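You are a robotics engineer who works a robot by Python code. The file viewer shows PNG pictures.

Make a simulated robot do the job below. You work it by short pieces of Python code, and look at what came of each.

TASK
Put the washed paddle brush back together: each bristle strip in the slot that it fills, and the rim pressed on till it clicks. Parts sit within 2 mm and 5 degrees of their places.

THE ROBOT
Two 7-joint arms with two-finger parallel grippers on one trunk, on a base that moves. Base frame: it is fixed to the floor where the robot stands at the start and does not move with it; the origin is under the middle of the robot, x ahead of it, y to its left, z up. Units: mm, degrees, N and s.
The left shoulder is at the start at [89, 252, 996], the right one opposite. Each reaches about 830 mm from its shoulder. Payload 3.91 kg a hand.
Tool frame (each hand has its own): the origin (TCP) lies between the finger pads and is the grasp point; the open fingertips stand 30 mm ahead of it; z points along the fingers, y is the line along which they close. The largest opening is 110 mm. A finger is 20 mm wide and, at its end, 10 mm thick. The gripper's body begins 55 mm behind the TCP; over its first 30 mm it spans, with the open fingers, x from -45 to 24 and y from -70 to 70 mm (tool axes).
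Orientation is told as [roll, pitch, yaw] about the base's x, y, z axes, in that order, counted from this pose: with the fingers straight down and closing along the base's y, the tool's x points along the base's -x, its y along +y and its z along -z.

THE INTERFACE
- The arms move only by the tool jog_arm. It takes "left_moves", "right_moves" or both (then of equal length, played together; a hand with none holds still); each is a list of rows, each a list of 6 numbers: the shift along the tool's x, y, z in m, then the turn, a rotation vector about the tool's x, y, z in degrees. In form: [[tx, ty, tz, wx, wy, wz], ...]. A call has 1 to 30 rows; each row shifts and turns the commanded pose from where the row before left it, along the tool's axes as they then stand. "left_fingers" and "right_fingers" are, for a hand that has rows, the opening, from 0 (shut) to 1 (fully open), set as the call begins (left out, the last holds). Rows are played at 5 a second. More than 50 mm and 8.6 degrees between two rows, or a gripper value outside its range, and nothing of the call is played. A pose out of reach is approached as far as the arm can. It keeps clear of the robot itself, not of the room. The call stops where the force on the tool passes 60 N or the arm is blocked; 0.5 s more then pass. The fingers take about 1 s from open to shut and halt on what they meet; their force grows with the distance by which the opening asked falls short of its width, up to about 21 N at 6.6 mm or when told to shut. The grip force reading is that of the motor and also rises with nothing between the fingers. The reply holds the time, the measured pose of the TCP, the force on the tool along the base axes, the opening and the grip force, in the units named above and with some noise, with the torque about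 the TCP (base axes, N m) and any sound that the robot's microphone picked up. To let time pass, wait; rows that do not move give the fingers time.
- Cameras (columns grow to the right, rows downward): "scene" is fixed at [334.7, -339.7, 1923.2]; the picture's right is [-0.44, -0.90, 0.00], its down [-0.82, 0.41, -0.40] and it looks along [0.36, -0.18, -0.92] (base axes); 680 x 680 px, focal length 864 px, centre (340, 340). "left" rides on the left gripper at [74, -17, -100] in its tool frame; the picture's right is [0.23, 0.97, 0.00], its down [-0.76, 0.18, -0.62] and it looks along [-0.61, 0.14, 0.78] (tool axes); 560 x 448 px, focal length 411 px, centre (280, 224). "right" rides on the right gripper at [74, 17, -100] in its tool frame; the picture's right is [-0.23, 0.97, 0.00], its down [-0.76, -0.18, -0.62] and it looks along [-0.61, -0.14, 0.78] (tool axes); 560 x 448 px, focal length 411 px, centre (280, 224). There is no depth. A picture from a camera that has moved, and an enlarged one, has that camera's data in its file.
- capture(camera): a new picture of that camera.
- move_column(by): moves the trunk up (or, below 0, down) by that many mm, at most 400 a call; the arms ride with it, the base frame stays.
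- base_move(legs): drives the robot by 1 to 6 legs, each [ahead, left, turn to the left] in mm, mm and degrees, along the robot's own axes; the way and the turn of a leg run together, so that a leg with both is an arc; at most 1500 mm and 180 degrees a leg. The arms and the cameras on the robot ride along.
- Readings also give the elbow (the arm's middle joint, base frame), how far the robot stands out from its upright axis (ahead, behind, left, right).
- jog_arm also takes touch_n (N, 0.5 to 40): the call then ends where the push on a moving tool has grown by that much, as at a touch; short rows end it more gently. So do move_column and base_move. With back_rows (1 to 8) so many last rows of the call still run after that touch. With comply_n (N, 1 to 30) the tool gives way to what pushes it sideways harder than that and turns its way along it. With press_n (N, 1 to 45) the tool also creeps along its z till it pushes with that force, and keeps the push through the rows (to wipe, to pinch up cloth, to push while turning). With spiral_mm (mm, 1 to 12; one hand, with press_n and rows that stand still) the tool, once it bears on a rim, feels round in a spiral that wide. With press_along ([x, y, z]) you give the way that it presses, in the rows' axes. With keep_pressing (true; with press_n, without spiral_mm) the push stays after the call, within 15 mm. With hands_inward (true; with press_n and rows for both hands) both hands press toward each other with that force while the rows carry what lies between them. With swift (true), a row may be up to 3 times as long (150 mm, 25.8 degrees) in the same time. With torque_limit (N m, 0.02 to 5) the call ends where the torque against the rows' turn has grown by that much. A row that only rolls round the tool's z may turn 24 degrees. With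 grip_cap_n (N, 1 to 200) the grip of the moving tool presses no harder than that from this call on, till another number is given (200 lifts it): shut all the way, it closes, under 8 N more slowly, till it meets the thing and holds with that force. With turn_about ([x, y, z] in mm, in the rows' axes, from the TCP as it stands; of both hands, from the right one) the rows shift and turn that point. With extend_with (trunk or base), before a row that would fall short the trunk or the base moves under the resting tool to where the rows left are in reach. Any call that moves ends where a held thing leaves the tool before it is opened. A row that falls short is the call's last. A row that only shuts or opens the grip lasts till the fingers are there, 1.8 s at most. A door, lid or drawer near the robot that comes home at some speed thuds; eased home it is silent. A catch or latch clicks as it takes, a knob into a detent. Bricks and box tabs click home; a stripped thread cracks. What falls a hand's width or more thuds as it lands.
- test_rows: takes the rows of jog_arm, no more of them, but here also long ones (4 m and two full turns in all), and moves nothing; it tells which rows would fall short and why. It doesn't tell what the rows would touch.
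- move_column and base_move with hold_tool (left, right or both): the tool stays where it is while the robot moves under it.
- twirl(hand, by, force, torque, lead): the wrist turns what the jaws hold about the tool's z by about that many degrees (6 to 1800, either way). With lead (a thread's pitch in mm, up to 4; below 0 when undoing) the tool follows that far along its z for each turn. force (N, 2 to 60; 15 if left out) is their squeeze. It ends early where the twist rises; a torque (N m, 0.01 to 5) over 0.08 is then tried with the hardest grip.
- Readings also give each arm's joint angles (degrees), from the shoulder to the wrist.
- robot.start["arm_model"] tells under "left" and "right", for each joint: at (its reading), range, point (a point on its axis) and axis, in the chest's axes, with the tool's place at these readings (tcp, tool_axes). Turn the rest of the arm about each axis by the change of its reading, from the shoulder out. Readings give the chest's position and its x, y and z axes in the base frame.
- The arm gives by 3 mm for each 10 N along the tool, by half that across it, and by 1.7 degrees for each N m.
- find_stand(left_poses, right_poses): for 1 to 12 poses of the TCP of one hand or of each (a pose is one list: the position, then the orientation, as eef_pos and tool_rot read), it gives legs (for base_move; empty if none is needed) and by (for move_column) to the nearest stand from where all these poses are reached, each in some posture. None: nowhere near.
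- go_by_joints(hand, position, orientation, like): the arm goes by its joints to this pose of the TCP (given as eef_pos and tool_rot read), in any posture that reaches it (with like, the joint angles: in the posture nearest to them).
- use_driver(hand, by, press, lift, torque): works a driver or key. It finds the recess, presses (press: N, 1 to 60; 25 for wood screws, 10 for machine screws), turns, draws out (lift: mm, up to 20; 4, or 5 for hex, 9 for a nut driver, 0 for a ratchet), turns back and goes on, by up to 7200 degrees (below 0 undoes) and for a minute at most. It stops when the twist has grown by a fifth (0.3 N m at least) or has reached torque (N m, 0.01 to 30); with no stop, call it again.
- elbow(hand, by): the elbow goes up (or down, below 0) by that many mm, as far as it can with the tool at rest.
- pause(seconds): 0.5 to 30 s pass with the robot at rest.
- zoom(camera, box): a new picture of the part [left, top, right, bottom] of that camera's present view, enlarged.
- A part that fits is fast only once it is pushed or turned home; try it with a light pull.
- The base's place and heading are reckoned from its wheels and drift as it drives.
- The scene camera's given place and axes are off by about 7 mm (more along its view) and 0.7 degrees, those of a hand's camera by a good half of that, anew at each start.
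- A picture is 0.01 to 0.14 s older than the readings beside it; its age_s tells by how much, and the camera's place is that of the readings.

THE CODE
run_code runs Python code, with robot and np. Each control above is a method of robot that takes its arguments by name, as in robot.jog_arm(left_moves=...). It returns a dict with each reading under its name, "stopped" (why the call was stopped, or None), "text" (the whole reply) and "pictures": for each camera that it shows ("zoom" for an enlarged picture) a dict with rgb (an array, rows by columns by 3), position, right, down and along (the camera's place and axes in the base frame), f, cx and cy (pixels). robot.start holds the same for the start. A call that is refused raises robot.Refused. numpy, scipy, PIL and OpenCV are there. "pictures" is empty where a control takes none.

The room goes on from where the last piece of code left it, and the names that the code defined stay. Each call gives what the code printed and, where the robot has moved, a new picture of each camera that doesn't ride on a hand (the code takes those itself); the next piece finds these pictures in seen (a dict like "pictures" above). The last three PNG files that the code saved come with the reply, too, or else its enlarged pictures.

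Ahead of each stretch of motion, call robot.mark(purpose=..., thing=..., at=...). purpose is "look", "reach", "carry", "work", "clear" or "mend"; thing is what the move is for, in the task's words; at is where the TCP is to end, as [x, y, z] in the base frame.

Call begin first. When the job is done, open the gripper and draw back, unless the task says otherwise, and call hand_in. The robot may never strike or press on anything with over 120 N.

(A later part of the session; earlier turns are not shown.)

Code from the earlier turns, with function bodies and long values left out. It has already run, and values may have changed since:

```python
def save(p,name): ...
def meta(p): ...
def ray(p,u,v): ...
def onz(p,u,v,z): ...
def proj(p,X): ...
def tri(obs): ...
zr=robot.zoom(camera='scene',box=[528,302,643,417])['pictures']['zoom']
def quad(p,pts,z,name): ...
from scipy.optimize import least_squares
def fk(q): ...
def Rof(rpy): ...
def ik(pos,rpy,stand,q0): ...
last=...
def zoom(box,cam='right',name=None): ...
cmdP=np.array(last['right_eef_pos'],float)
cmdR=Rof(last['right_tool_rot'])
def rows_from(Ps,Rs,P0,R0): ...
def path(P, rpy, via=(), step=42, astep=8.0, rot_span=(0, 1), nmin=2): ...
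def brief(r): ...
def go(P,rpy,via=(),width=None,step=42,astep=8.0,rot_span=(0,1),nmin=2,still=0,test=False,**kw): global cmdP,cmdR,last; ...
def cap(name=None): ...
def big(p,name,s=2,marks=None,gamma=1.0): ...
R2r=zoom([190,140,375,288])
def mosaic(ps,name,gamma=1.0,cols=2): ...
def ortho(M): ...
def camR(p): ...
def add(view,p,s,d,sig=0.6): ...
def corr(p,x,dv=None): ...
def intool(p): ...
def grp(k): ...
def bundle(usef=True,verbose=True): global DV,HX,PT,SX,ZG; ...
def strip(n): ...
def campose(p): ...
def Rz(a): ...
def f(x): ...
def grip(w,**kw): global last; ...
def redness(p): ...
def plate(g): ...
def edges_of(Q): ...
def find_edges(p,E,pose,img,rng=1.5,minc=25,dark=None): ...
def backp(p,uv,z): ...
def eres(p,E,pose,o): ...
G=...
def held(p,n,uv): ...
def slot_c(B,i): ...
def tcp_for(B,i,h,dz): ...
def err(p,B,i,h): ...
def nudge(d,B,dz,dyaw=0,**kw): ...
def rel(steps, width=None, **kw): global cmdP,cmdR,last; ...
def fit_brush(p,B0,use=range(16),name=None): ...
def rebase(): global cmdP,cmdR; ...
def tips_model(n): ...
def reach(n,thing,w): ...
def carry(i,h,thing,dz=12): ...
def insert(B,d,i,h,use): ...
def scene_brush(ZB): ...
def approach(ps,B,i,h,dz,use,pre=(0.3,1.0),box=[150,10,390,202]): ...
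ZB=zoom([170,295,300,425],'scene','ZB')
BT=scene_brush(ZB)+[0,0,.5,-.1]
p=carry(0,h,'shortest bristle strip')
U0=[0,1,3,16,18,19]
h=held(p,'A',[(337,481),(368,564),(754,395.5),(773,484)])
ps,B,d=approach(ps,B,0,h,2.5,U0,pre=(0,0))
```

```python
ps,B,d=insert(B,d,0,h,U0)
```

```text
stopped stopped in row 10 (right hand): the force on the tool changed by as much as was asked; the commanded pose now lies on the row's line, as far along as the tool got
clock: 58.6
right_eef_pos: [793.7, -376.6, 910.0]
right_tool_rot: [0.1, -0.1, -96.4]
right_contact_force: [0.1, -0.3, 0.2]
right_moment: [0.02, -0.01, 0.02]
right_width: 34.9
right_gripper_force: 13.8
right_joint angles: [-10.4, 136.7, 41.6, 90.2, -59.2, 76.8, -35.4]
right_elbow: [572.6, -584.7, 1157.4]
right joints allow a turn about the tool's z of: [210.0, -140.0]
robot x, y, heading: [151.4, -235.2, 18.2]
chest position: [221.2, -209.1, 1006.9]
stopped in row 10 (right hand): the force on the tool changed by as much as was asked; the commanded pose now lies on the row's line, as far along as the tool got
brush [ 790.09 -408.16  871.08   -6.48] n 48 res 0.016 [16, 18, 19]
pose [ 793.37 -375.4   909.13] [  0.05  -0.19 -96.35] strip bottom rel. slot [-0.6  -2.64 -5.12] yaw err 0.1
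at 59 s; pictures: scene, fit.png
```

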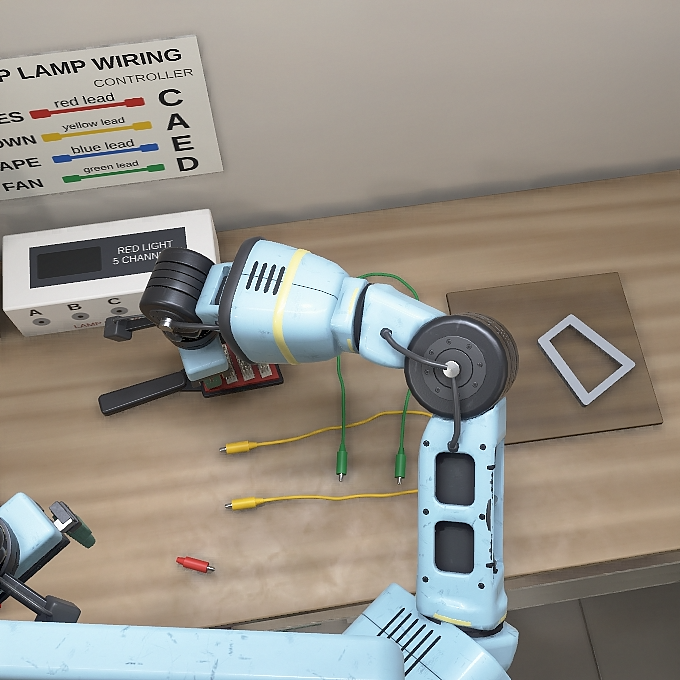

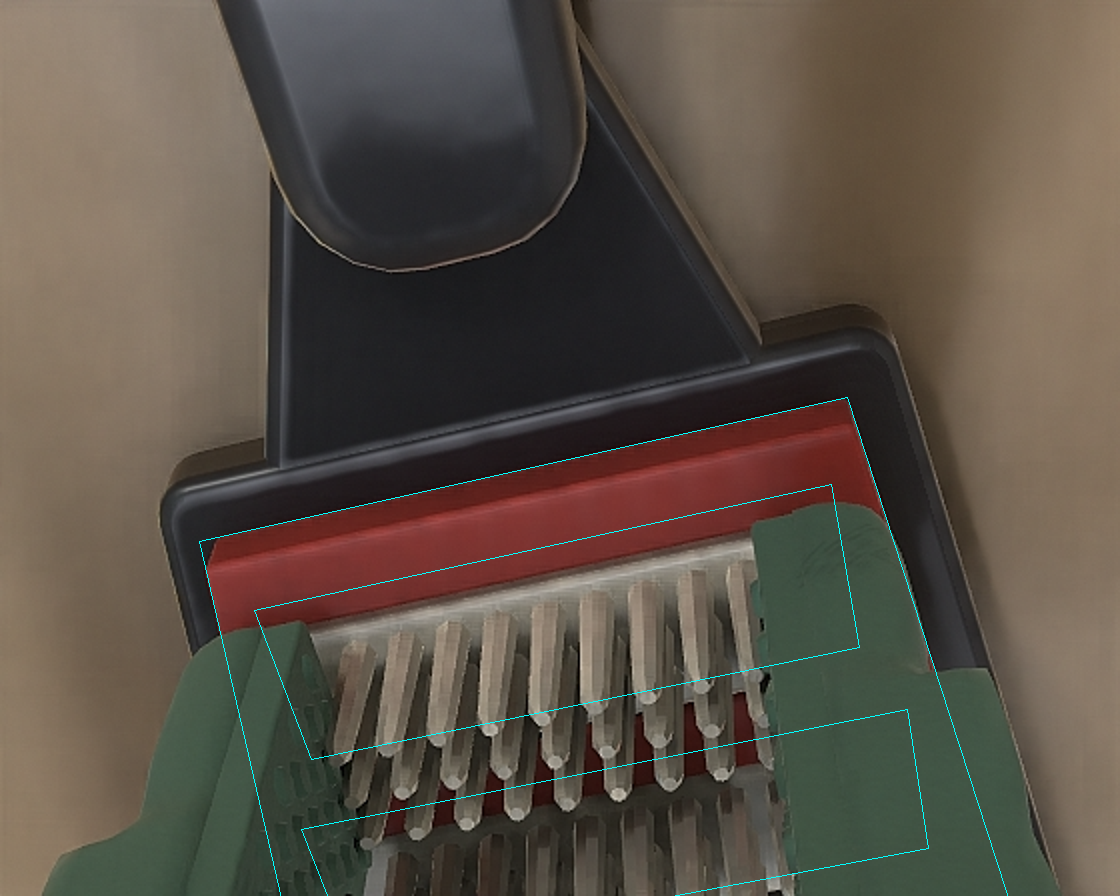

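```python
# rim frame like the brush frame: +y toward the narrow end
def rimQ(g):
    yo,wa,wb,ia,ib,va,vb=g
    return [np.array([[-va/2,ia,0],[va/2,ia,0],[vb/2,-ib,0],[-vb/2,-ib,0]]),np.array([[-wa/2,yo,0],[-wb/2,-yo,0],[wb/2,-yo,0],[wa/2,yo,0]])]
GR=np.array([52.5,62,91.5,42.5,42.5,38.2,62.9])
P4=np.array([PT[k] for k in('Rnp','Rnm','Rwp','Rwm')]);dd=P4[:2].mean(0)-P4[2:].mean(0)
RP=np.r_[P4.mean(0),np.degrees(np.arctan2(dd[1],dd[0]))-90];print(RP)
for pp in (corr(R2r,HX,DV['R2']),corr(zr,SX)):
  for it in range(2):
    o=find_edges(pp,edges_of(rimQ(GR)),RP,pp['rgb'][...,2].astype(float),1.2,minc=50)
    s=least_squares(lambda x:eres(pp,edges_of(rimQ(x[3:])),np.r_[x[:2],RP[2],x[2]],o),np.r_[RP[:2],RP[3],GR],loss='soft_l1',f_scale=.05)
    RP=np.r_[s.x[:2],RP[2],s.x[2]];GR=s.x[3:]
  print(len(o),RP,GR,np.median(abs(s.fun)))
robot.mark(purpose='clear',thing='shortest bristle strip',at=[794,-376,910])
grip(46);assert last['right_width']>44
rebase()
tgR=RP[:3]+Rz(RP[3])@[0,5.5,0];tgR[2]=RP[2]+30+12
via=[cmdP+[0,0,80],cmdP+[0,0,80],tgR+[0,0,55]]
t=go(tgR,[0,0,RP[3]-90],via=via,rot_span=(.08,.95),step=38,test=True);assert 'every row' in t['text']
robot.mark(purpose='reach',thing='rim',at=np.round(tgR-[0,0,19.5]).tolist())
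go(tgR,[0,0,RP[3]-90],via=via,rot_span=(.08,.95),step=38,width=92,still=2)
pf=cap('pf');print(campose(pf))
ZB=zoom([180,305,295,420],'scene');big(ZB,'ZB')
```

```text
[ 597.49 -818.49  876.58  -78.01]
376 [ 597.49 -818.48  876.58  -78.02] [52.62 62.73 93.66 42.54 42.53 38.49 63.49] 0.02126089429131106
410 [ 597.51 -818.51  876.58  -77.99] [52.61 62.79 93.75 42.51 42.51 38.55 63.58] 0.01597122413495705
stopped None
clock: 59.1
right_eef_pos: [793.7, -376.6, 909.9]
right_tool_rot: [0.1, -0.1, -96.4]
right_contact_force: [0.1, 0.9, 0.7]
right_mean force: [0.16, -0.02, -0.07]
right_moment: [-0.01, -0.02, -0.01]
right_width: 45.7
right_gripper_force: 0.1
right_joint angles: [-10.4, 136.7, 41.6, 90.2, -59.2, 76.8, -35.4]
right_elbow: [572.6, -584.7, 1157.4]
right joints allow a turn about the tool's z of: [210.0, -140.0]
robot x, y, heading: [151.4, -235.2, 18.2]
chest position: [221.2, -209.2, 1006.9]
base [ 793.53 -376.05  908.91]
17 every row is in reach
cmd [ 602.89 -817.37  918.58]
stopped None
clock: 64.2
right_eef_pos: [603.0, -815.3, 916.9]
right_tool_rot: [-0.1, 0.1, -168.0]
right_contact_force: [1.0, 0.3, 0.5]
right_mean force: [0.04, -0.11, 0.0]
right_moment: [0.03, 0.01, -0.02]
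right_width: 92.2
right_gripper_force: 0.0
right_joint angles: [87.6, 122.4, -57.0, 93.4, -70.5, 88.1, -17.3]
right_elbow: [301.5, -759.0, 1108.2]
right joints allow a turn about the tool's z of: [220.0, -150.0]
robot x, y, heading: [151.4, -235.2, 18.2]
chest position: [221.4, -209.0, 1007.7]
(array([ 603.99, -814.56,  915.49]), array([  -0.05,    0.02, -168.01]))
at 64 s; pictures: scene, pf.png, ZB.png
```

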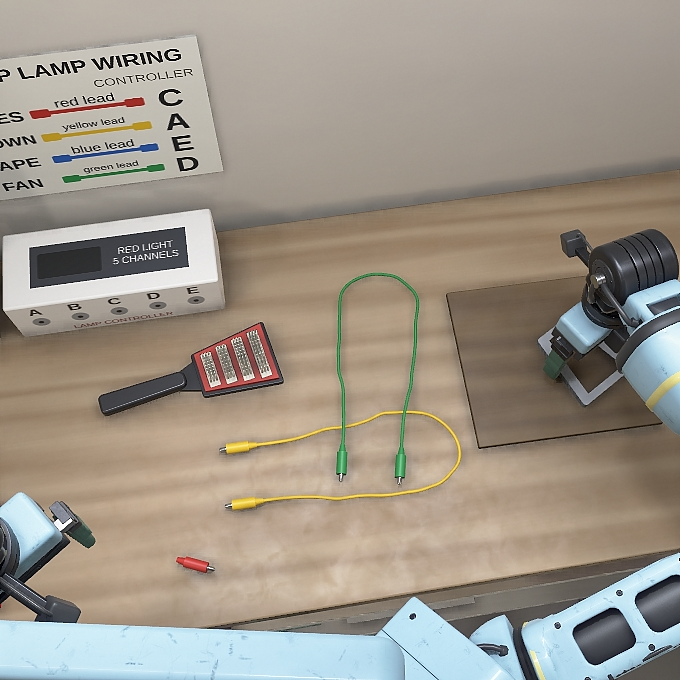

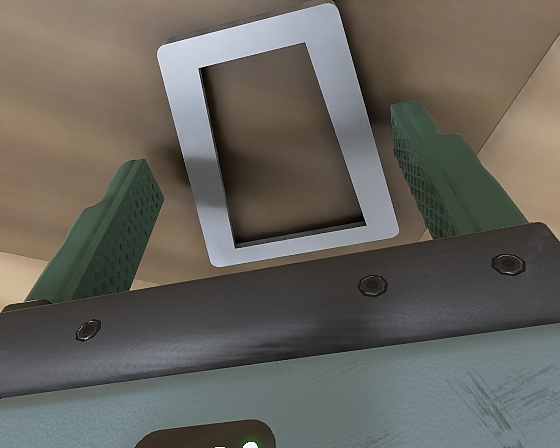

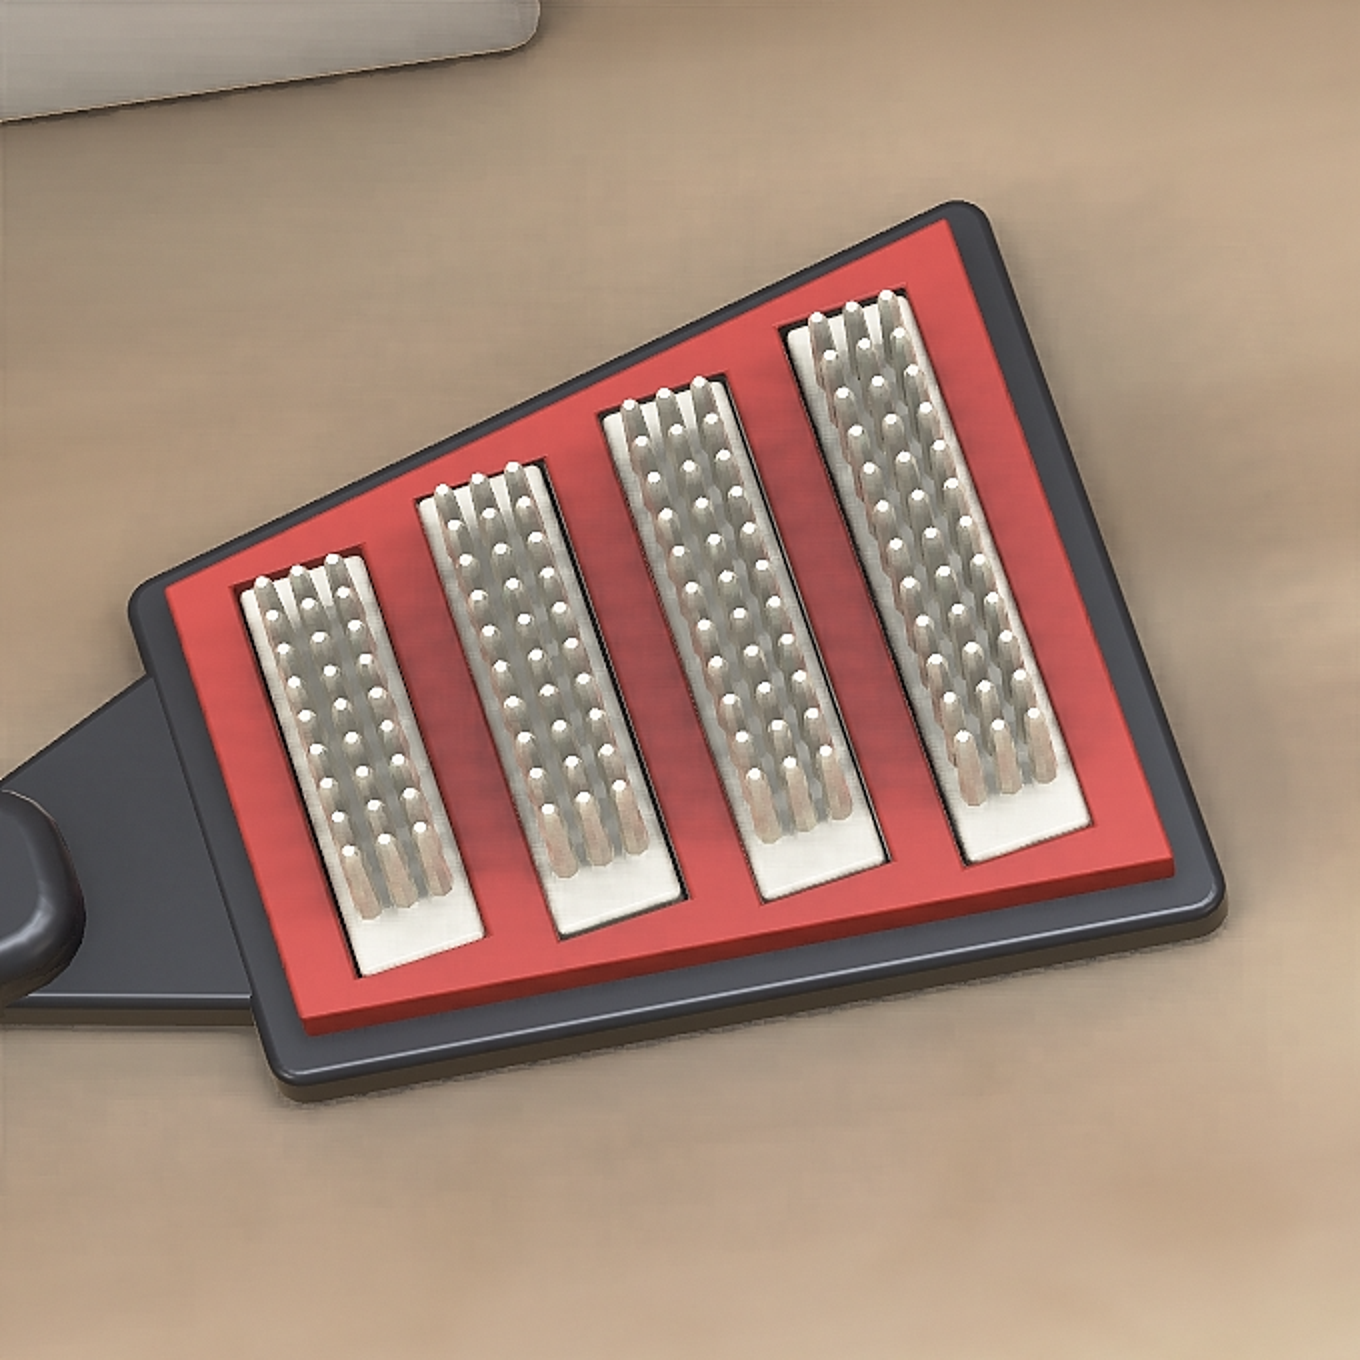

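```python
BS=scene_brush(ZB);ZB4=ZB;pz=corr(ZB,SX)
tipuv=dict(A=[(349,850),(420,826),(261,581),(331,559)],B=[(549,808),(619,785),(442,489),(512,467)],C=[(754,774),(825,751),(628,404),(698,382)],D=[(963,736),(1033,713),(816,317),(886,295)])
TB={}
for i,n in enumerate('ABCD'):
    TB[n]=(backp(pz,np.array(tipuv[n])/2,BS[2]+17.0)-BS[:3])@Rz(BS[3]);print(n,TB[n].mean(0)-[0,(1.5-i)*G[0],0])
# base top corners for strip offsets
for n,i,uv in(('A',0,[(363,977),(484,937),(241,591),(361,553)]),('D',3,[(969,865),(1091,824),(786,332),(905,293)])):
    print(n,((backp(pz,np.array(uv)/2,BS[2]-.3)-BS[:3])@Rz(BS[3])).mean(0)-[0,(1.5-i)*G[0],0])
def fit_rim(p,B0,name=None):
    pc=corr(p,HX);E=edges_of(rimQ(GR));img=pc['rgb'][...,2].astype(float);B=np.array(B0,float)
    def ed(B,rng,js=range(8)):
        o=find_edges(pc,E,B,img,rng,35).reshape(-1,3);return o[np.isin(o[:,0],list(js))]
    B=max((B+np.r_[Rz(B[3])@[0,dy,0],0] for dy in np.arange(-5,5.1,.8)),key=lambda b:len(ed(b,1.5,[0,2,5,7])))
    B=max((B+np.r_[Rz(B[3])@[dx,0,0],0] for dx in np.arange(-5,5.1,.5)),key=lambda b:len(ed(b,1.5,[1,3,4,6])))
    for rng in(1.8,1.2,.9):
        o=ed(B,rng);f=lambda x:np.r_[eres(pc,E,B+x,o),x*.01]
        s=least_squares(f,least_squares(f,np.zeros(4)).x,loss='soft_l1',f_scale=.05);B=B+s.x
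    P,e=campose(p)
    print('rim',B,len(o),np.median(abs(s.fun)).round(3),sorted(set(o[:,0].astype(int).tolist())),'in tool',Rof(e).T@(B[:3]-P),round(B[3]-90-e[2],2))
    if name: big(p,name,marks=[proj(pc,q@Rz(B[3]).T+B[:3]) for q in rimQ(GR)])
    return B
pr=zoom([100,0,460,288]);Rm=fit_rim(pr,RP,'fit')
pc=corr(pr,HX)
for hh in(0,8,9,10): print(hh,2*proj(pc,Rz(Rm[3])@[-15,GR[0],-hh]+Rm[:3]))
```

```text
scene brush [ 791.3  -409.63  871.48   -6.42] [ 0.14  1.77  0.   -0.04] 134
A [-0.27  0.33 17.  ]
B [ 0.35  0.75 17.  ]
C [-0.04  0.73 17.  ]
D [-0.18  0.22 17.  ]
A [-0.23  0.22 -0.3 ]
D [-0.15  0.18 -0.3 ]
rim [ 596.74 -818.25  876.68  -78.03] 383 0.039 [0, 1, 2, 3, 4, 5, 6, 7] in tool [-7.87  2.14 38.81] -0.03
0 [310.42 111.46]
8 [321.29  92.98]
9 [322.58  90.78]
10 [323.86  88.61]
at 64 s; pictures: fit.png
```

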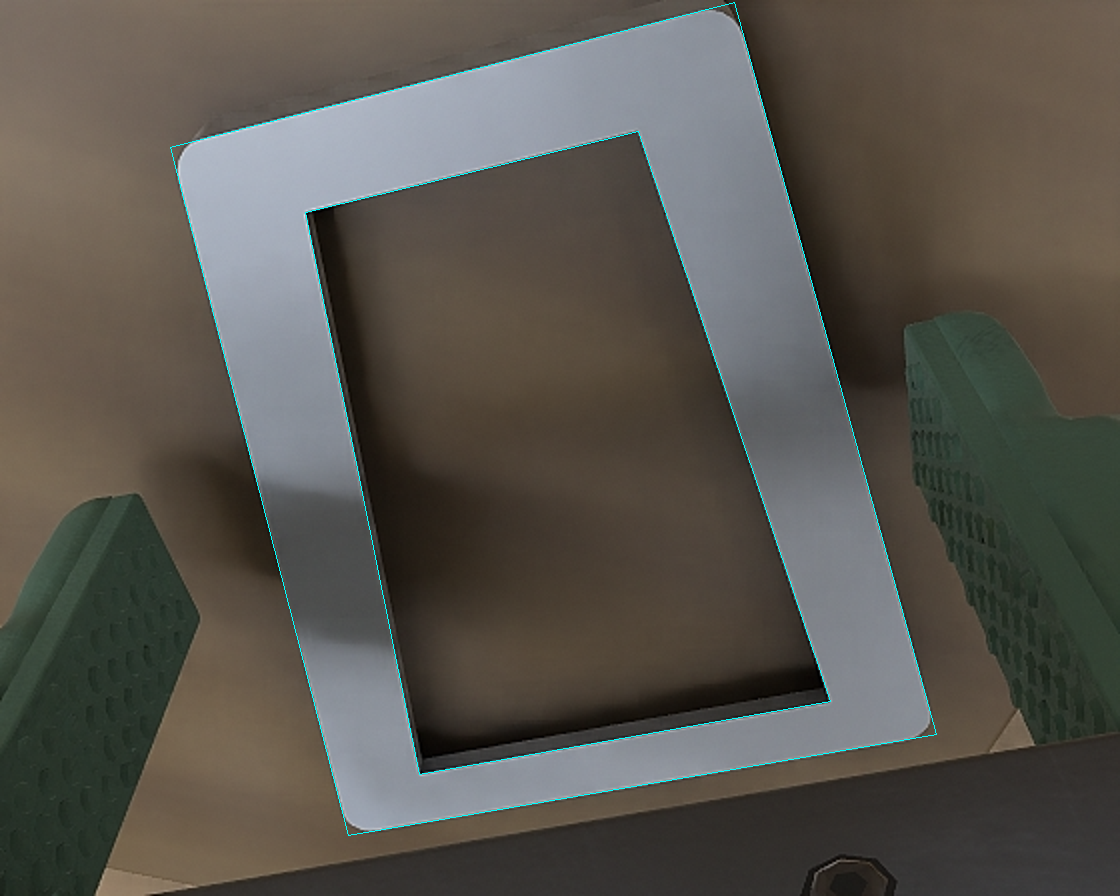

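```python
v=cmdR@[-7.87+6.2,2.14,16.0]
go(cmdP+v,cmdR,step=6,still=1)
pr=zoom([100,0,460,288]);Rm=fit_rim(pr,RP)
P,e=campose(pr);t=Rof(e).T@(Rm[:3]-P)
assert 21.3<t[2]<24.6 and abs(t[1])<2.5 and abs(last['right_contact_force'][2])<2.5
grip(0,grip_cap_n=200)
pr=zoom([100,0,460,288]);Rm=fit_rim(pr,RP,'fit')
```

```text
cmd [ 601.7  -819.81  902.58]
stopped None
clock: 65.1
right_eef_pos: [603.9, -818.3, 901.8]
right_tool_rot: [-0.2, 0.0, -168.0]
right_contact_force: [-0.2, -1.2, 0.4]
right_moment: [0.02, -0.01, -0.01]
right_width: 92.2
right_gripper_force: 0.1
right_joint angles: [87.8, 122.2, -59.5, 93.5, -70.8, 85.9, -17.8]
right_elbow: [299.1, -758.9, 1101.3]
right joints allow a turn about the tool's z of: [230.0, -150.0]
robot x, y, heading: [151.4, -235.2, 18.2]
chest position: [221.5, -209.0, 1007.6]
rim [ 596.24 -819.28  876.6   -77.98] 321 0.022 [0, 1, 2, 3, 4, 6, 7] in tool [-6.87 -0.88 23.92] -0.06
stopped None
clock: 66.1
right_eef_pos: [602.2, -818.2, 902.2]
right_tool_rot: [-0.1, 0.0, -168.0]
right_contact_force: [-0.3, 0.3, -0.4]
right_mean force: [-0.25, -0.01, 0.2]
right_moment: [-0.02, 0.04, 0.01]
right_width: 77.8
right_gripper_force: 21.3
right_joint angles: [87.9, 122.3, -59.6, 93.7, -70.8, 85.8, -17.8]
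right_elbow: [297.8, -759.6, 1103.7]
right joints allow a turn about the tool's z of: [230.0, -150.0]
robot x, y, heading: [151.4, -235.2, 18.2]
chest position: [221.5, -208.9, 1007.6]
rim [ 596.88 -819.44  876.86  -77.99] 307 0.023 [0, 1, 2, 3, 4, 6, 7] in tool [-6.08 -0.02 23.84] -0.06
at 66 s; pictures: scene, fit.png
```

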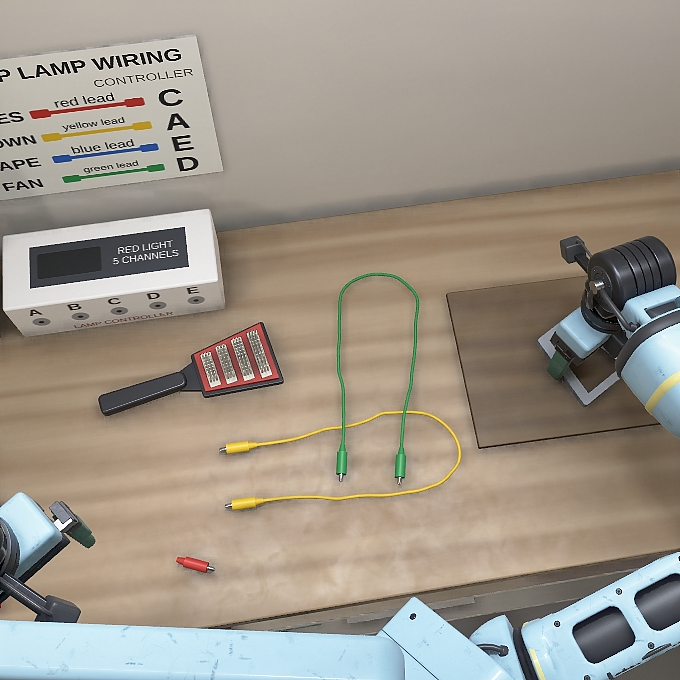

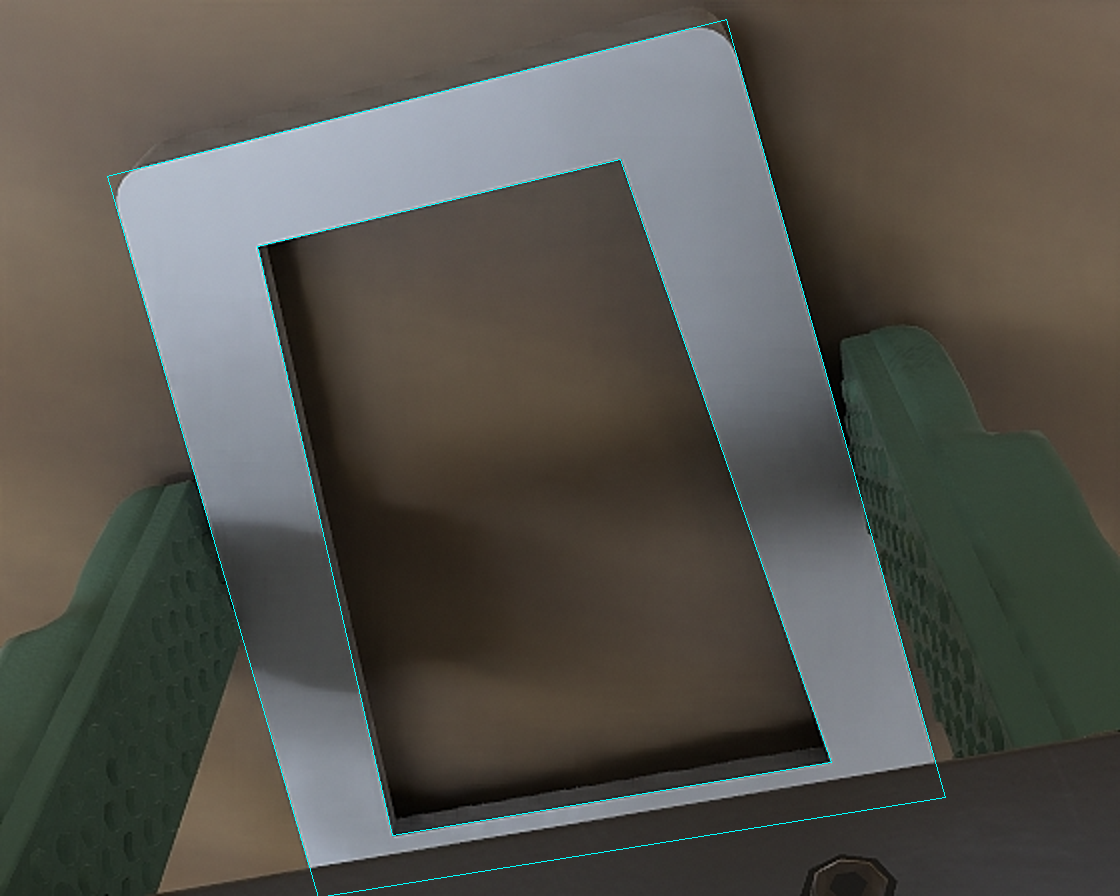

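```python
P,e=campose(pr);hr=Rof(e).T@(Rm[:3]-P)
Xc=backp(pz,np.array([(302,1018),(1173,858),(946,219),(165,590)])/2,BS[2]);Q=plate(G)[4]
s=least_squares(lambda x:((Q@Rz(x[2]).T)[:,:2]+x[:2]-Xc[:,:2]).ravel(),BS[[0,1,3]]);print(s.x,s.fun)
BS=np.r_[s.x[:2],BS[2],s.x[2]]
for i,n in enumerate('ABCD'):
    TB[n]=(backp(pz,np.array(tipuv[n])/2,BS[2]+17.0)-BS[:3])@Rz(BS[3]);print(n,TB[n].mean(0)-[0,(1.5-i)*G[0],0])
BT=BS+[0,0,.5,-.05]
rebase();R=Rof([0,0,BT[3]-90]);tg=BT[:3]+[0,0,17+9.5+8]-R@hr
via=[cmdP+[0,0,80],cmdP+[0,0,80],tg+[0,0,45]]
t=go(tg,R,via=via,rot_span=(.08,.92),step=34,test=True);assert 'every row' in t['text']
robot.mark(purpose='carry',thing='rim',at=np.round(tg-[0,0,30]).tolist())
go(tg,R,via=via,rot_span=(.08,.92),step=34,still=2)
pr=zoom([100,0,460,288]);big(pr,'h')
def rim_guess(p):
    P,e=campose(p);return np.r_[P+Rof(e)@hr,e[2]+90]
Rm=fit_rim(pr,rim_guess(pr),'fit')
```

```text
[ 791.29 -409.21   -6.43] [-0.17  0.15 -0.06 -0.11  0.04 -0.02  0.19 -0.02]
A [-0.22 -0.08 17.  ]
B [ 0.4   0.33 17.  ]
C [ 0.01  0.31 17.  ]
D [-0.12 -0.19 17.  ]
base [ 602.53 -818.25  900.85]
18 every row is in reach
cmd [ 792.   -403.17  930.32]
stopped None
clock: 70.3
right_eef_pos: [791.2, -403.7, 931.7]
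right_tool_rot: [0.4, 0.2, -96.7]
right_contact_force: [0.4, 0.2, -1.1]
right_mean force: [0.02, 0.43, 0.18]
right_moment: [0.02, -0.02, -0.04]
right_width: 77.8
right_gripper_force: 20.8
right_joint angles: [-2.8, 136.9, 33.1, 90.7, -54.5, 75.8, -40.3]
right_elbow: [552.1, -593.0, 1177.4]
right joints allow a turn about the tool's z of: [220.0, -140.0]
robot x, y, heading: [151.4, -235.2, 18.2]
chest position: [221.5, -208.9, 1007.7]
rim [ 790.35 -409.85  907.35   -6.84] 246 0.035 [0, 1, 2, 3, 4, 6, 7] in tool [-6.26 -0.01 23.92] -0.12
at 70 s; pictures: scene, h.png, fit.png
```

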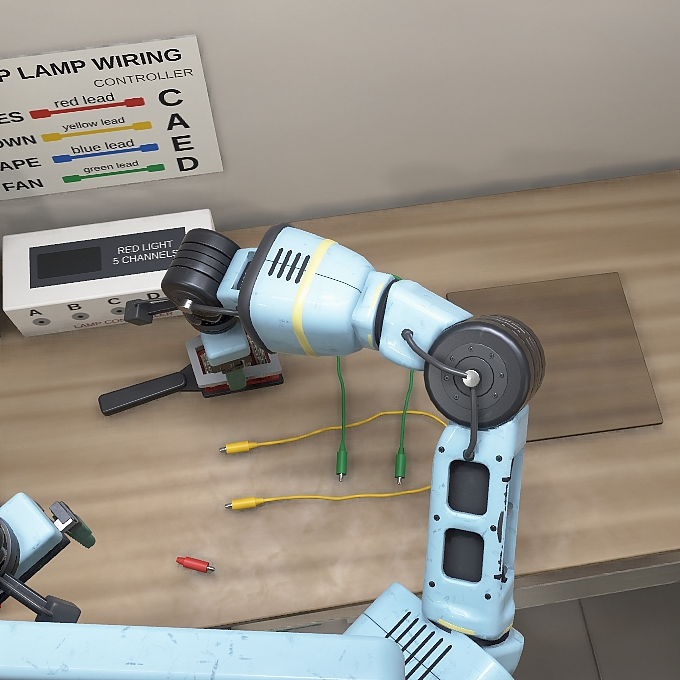

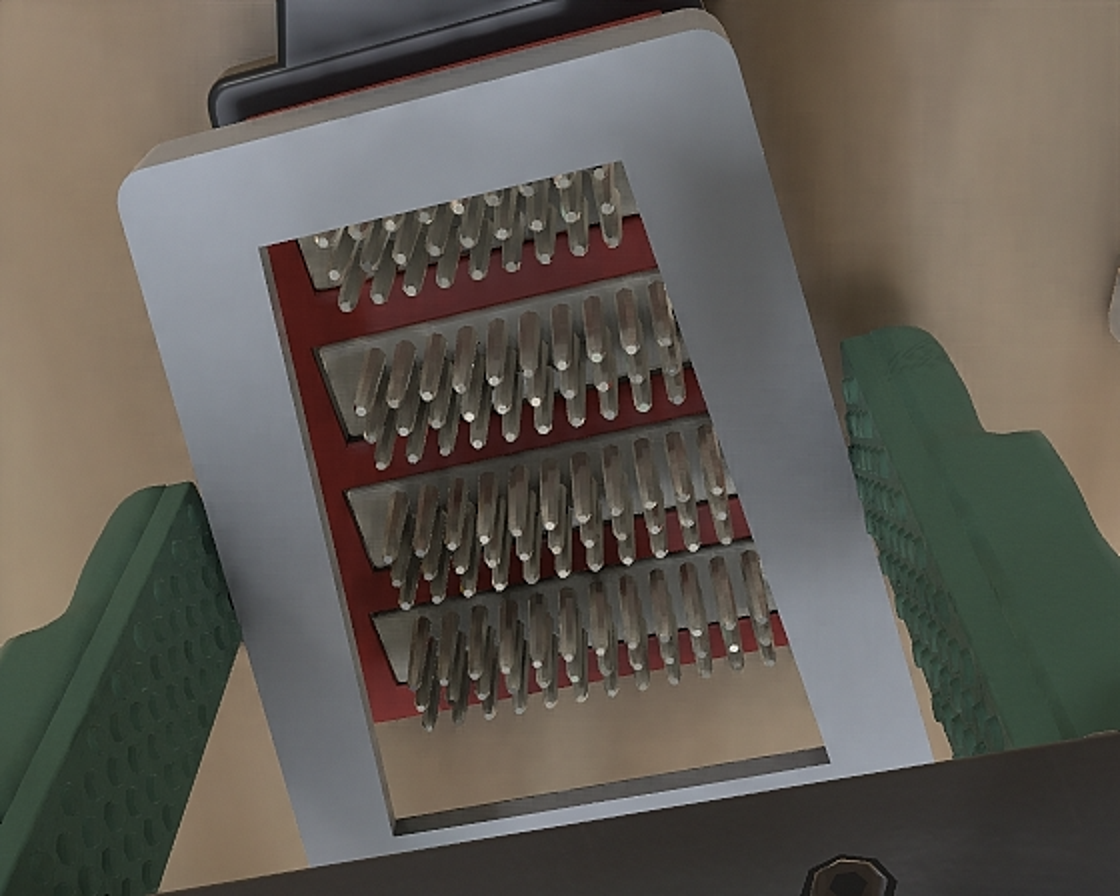

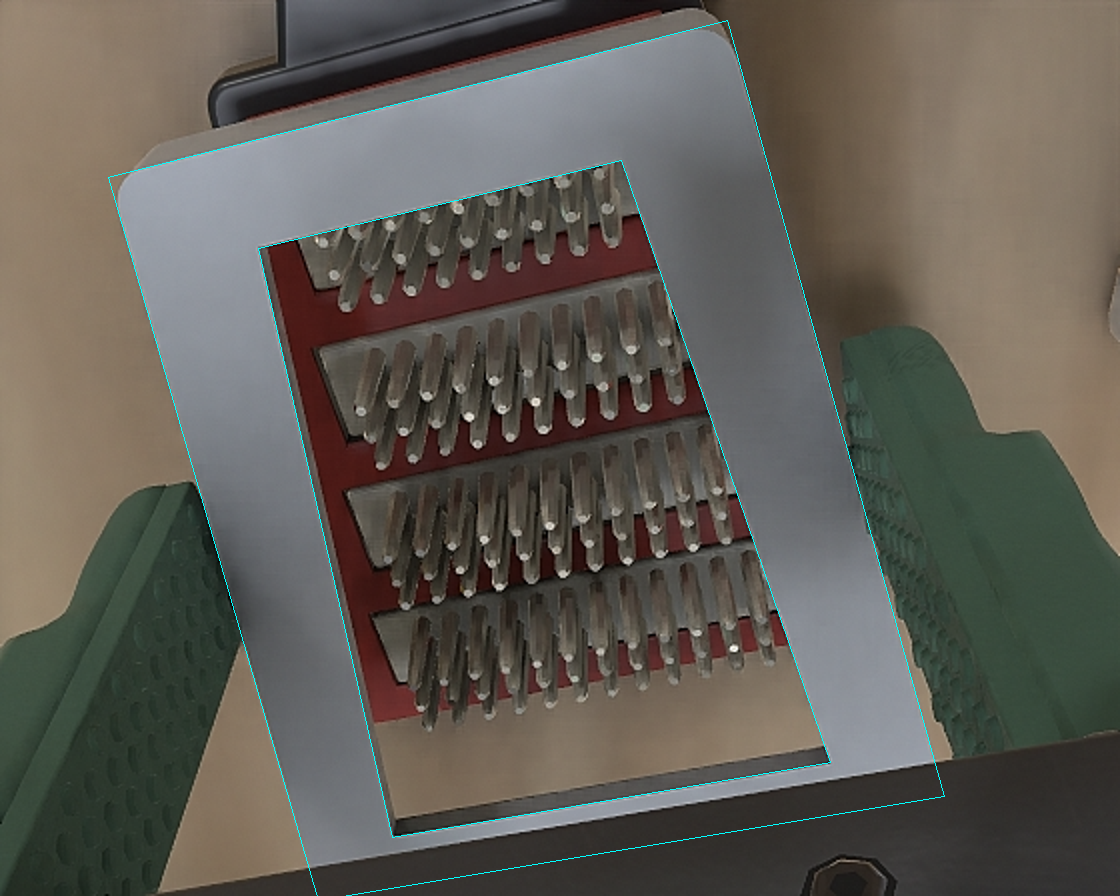

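```python
def fit_pts(p,tips,corners,name=None):
    pc=corr(p,HX);M=[];U=[]
    for n,l in tips.items():
        for k,uv in enumerate(l):
            if uv is not None: M.append(TB[n][k]);U.append(uv)
    for (i,k),uv in corners.items(): M.append(plate(G)[i][dict(np=0,fp=1,fm=2,nm=3)[k]]);U.append(uv)
    M=np.array(M);U=np.array(U)/2
    s=least_squares(lambda x:(proj(pc,M@Rz(BT[3]+x[3]).T+BT[:3]+x[:3])-U).ravel(),np.zeros(4));B=BT+s.x
    print('brush',B,'rms',np.sqrt(np.mean(s.fun**2)).round(2),'max',abs(s.fun).max().round(2));return B
def rimerr(Rm,B):
    d=Rz(B[3]).T@(Rm[:3]-B[:3]);print('rim top rel. plate',d,'yaw',round(Rm[3]-B[3],2));return d,Rm[3]-B[3]
B=fit_pts(pr,dict(A=[(322,242),(346,307),(599,174),(613,242)],B=[(361,411),(382,465),(665,342),(678,399)],C=[(388,559),(406,605),(717,490),(726,540)],D=[(413,687),(429,727),None,(768,662)]),
 {(0,'nm'):(314,292),(1,'np'):(313,348),(1,'nm'):(347,443),(2,'np'):(343,490),(2,'nm'):(373,571),(3,'np'):(369,614),(3,'nm'):(396,686)})
d,ye=rimerr(Rm,B)
pc=corr(pr,HX)
for hh in(0,8,9,10): print(hh,2*proj(pc,Rz(Rm[3])@[0,GR[0],-hh]+Rm[:3]))
for hh in(0,3,4,5): print(hh,2*proj(pc,Rz(Rm[3])@[0,-GR[4],-hh]+Rm[:3]))
u,v=proj(pc,Rz(Rm[3])@[0,-GR[4],0]+Rm[:3]).astype(int);print([(2*k+1,int(pr['rgb'][k,u,0])) for k in range(v-13,v+3)])
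u,v=proj(pc,Rz(Rm[3])@[0,GR[0],-9]+Rm[:3]).astype(int);print([(2*k+1,int(pr['rgb'][k,u,1])) for k in range(v-5,v+6)])
```

```text
brush [ 790.17 -410.38  871.91   -6.58] rms 0.5 max 1.51
rim top rel. plate [ 0.11  0.54 35.45] yaw -0.26
0 [407.03 101.97]
8 [414.18  82.04]
9 [415.02  79.68]
10 [415.86  77.35]
0 [606.39 800.88]
3 [605.75 786.64]
4 [605.54 781.98]
5 [605.33 777.36]
[(775, 125), (777, 123), (779, 124), (781, 127), (783, 101), (785, 95), (787, 80), (789, 82), (791, 83), (793, 84), (795, 85), (797, 85), (799, 72), (801, 135), (803, 161), (805, 152)]
[(69, 22), (71, 18), (73, 6), (75, 56), (77, 57), (79, 94), (81, 95), (83, 94), (85, 100), (87, 106), (89, 104)]
at 70 s; pictures: none, as the robot has not moved
```

```python
nudge(d*.8,B,12.3-d[2],dyaw=-ye,step=4,touch_n=4)
pr=zoom([100,0,460,288]);big(pr,'h',gamma=.8)
Rm=fit_rim(pr,rim_guess(pr))
```

```text
cmd [ 791.85 -403.59  907.18]
stopped None
clock: 72.1
right_eef_pos: [792.4, -403.9, 908.0]
right_tool_rot: [0.4, 0.0, -96.2]
right_contact_force: [1.2, -0.5, -0.9]
right_moment: [-0.01, -0.03, 0.02]
right_width: 77.8
right_gripper_force: 20.9
right_joint angles: [-4.9, 136.6, 32.3, 91.7, -55.8, 72.8, -40.2]
right_elbow: [556.5, -591.7, 1169.9]
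right joints allow a turn about the tool's z of: [220.0, -140.0]
robot x, y, heading: [151.4, -235.2, 18.2]
chest position: [221.5, -208.9, 1007.6]
rim [ 794.36 -410.27  883.38   -6.33] 252 0.057 [0, 1, 2, 3, 4, 6, 7] in tool [-6.24  0.   23.85] -0.14
at 72 s; pictures: scene, h.png
```

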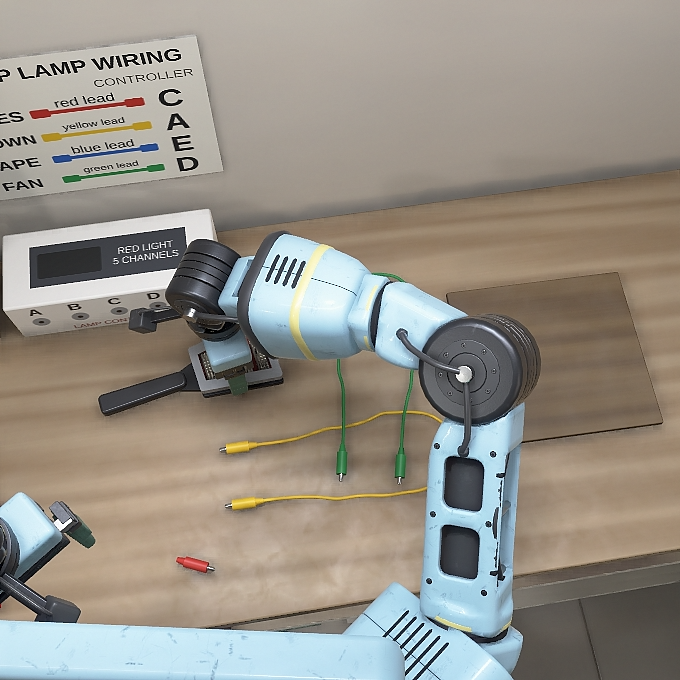

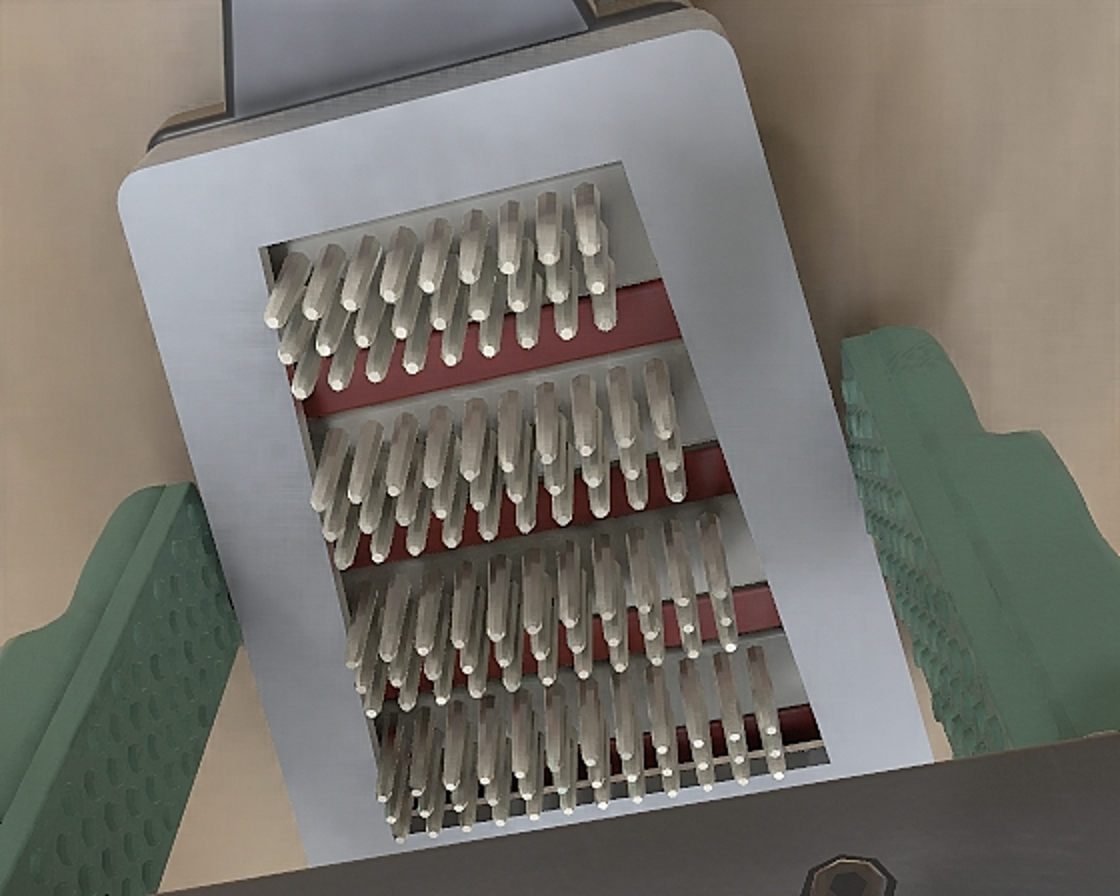

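```python
B=fit_pts(pr,dict(A=[(272,322),(300,393),(589,249),(606,325)],B=[(319,507),(342,566),(665,433),(677,497)],C=[(351,664),(371,714),(722,594),(731,647)],D=[(381,797),(399,839),(771,730),(779,775)]),{})
d,ye=rimerr(Rm,B)
Z=zoom([180,305,295,420],'scene');big(Z,'ZB')
```

```text
brush [ 792.41 -410.14  872.73   -6.46] rms 0.35 max 0.79
rim top rel. plate [ 1.96  0.09 10.65] yaw 0.12
at 72 s; pictures: ZB.png
```

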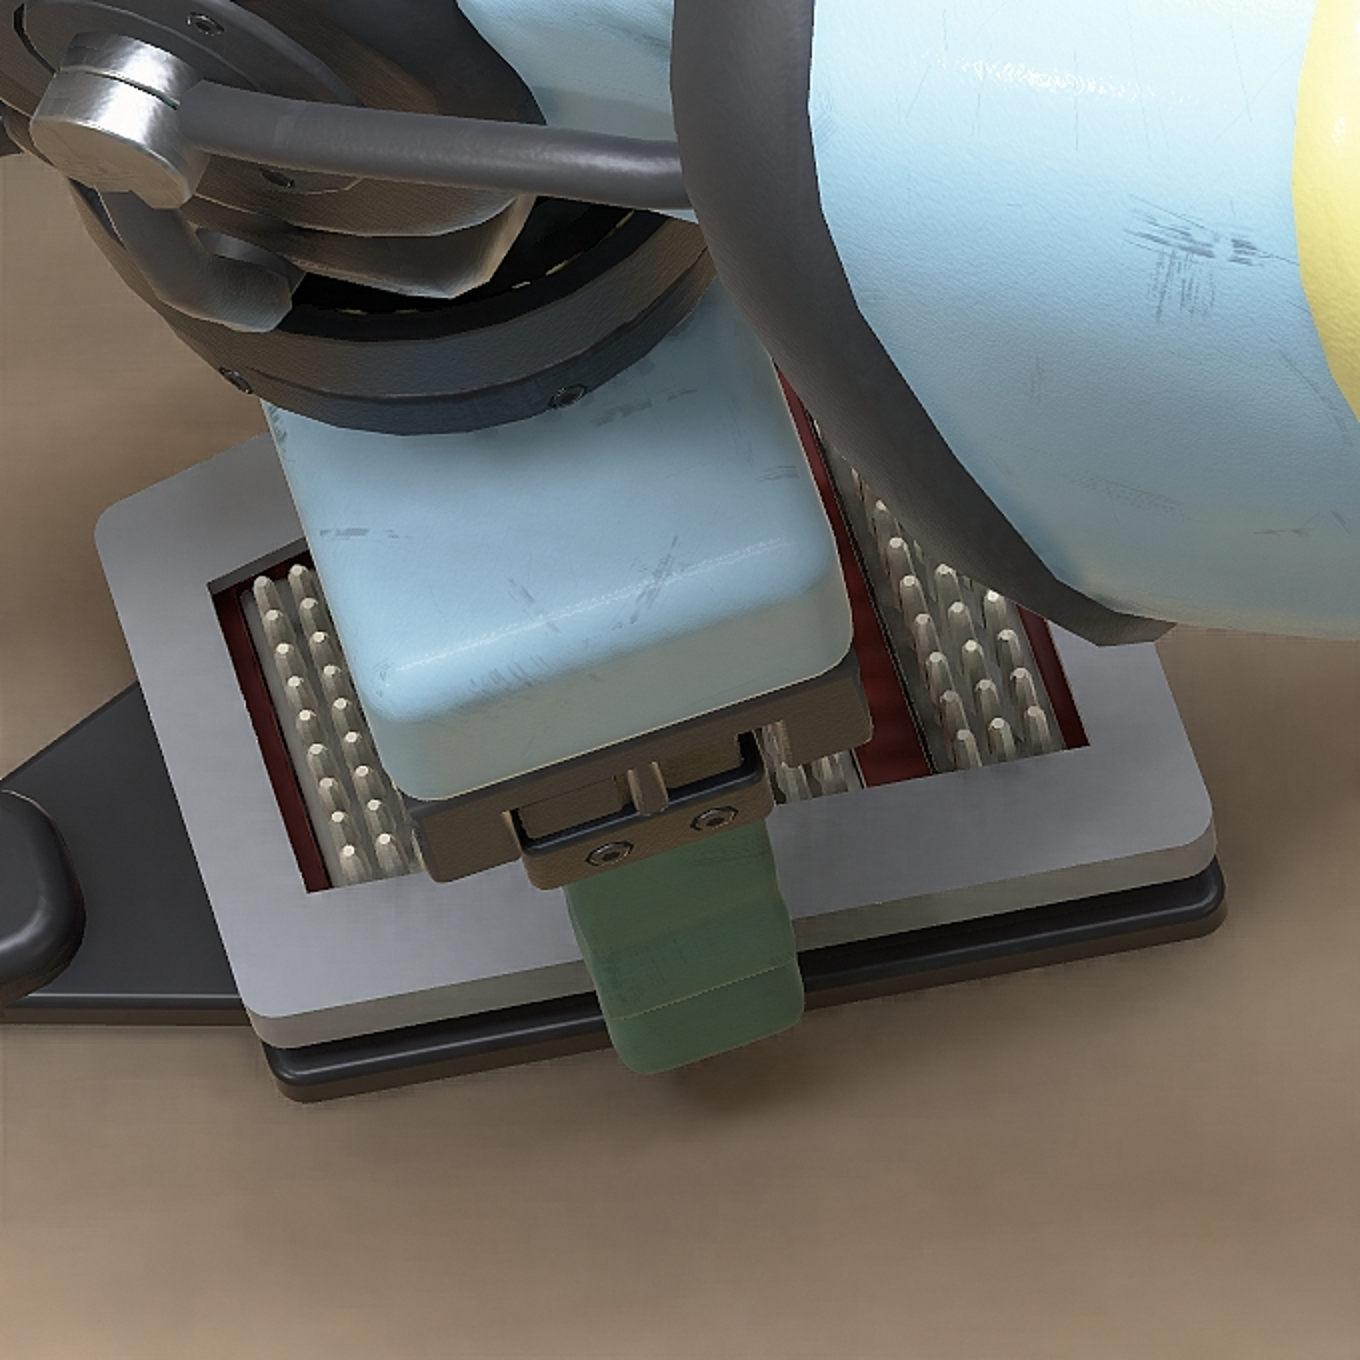

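```python
v=-(Rz(B[3])@[d[0]*.9,d[1],0])
rel([v*.6,v*.4]+[[0,0,-1]]*8,touch_n=4)
pr=zoom([100,0,460,288]);big(pr,'h',gamma=.8)
Rm=fit_rim(pr,rim_guess(pr))
Z=zoom([180,305,295,420],'scene');big(Z,'ZB')
```

```text
stopped None
clock: 74.4
right_eef_pos: [789.9, -404.4, 902.5]
right_tool_rot: [0.4, 0.0, -96.2]
right_contact_force: [-0.1, -0.2, 2.3]
right_moment: [-0.03, 0.04, 0.03]
right_width: 77.8
right_gripper_force: 20.6
right_joint angles: [-5.0, 136.3, 32.0, 92.8, -56.2, 72.0, -39.6]
right_elbow: [562.9, -597.6, 1169.8]
right joints allow a turn about the tool's z of: [220.0, -140.0]
robot x, y, heading: [151.4, -235.2, 18.2]
chest position: [221.4, -209.0, 1007.7]
rim [ 791.36 -409.38  878.5    -6.36] 239 0.033 [0, 1, 2, 3, 4, 6, 7] in tool [-6.25 -0.01 23.99] -0.12
at 74 s; pictures: scene, h.png, ZB.png
```

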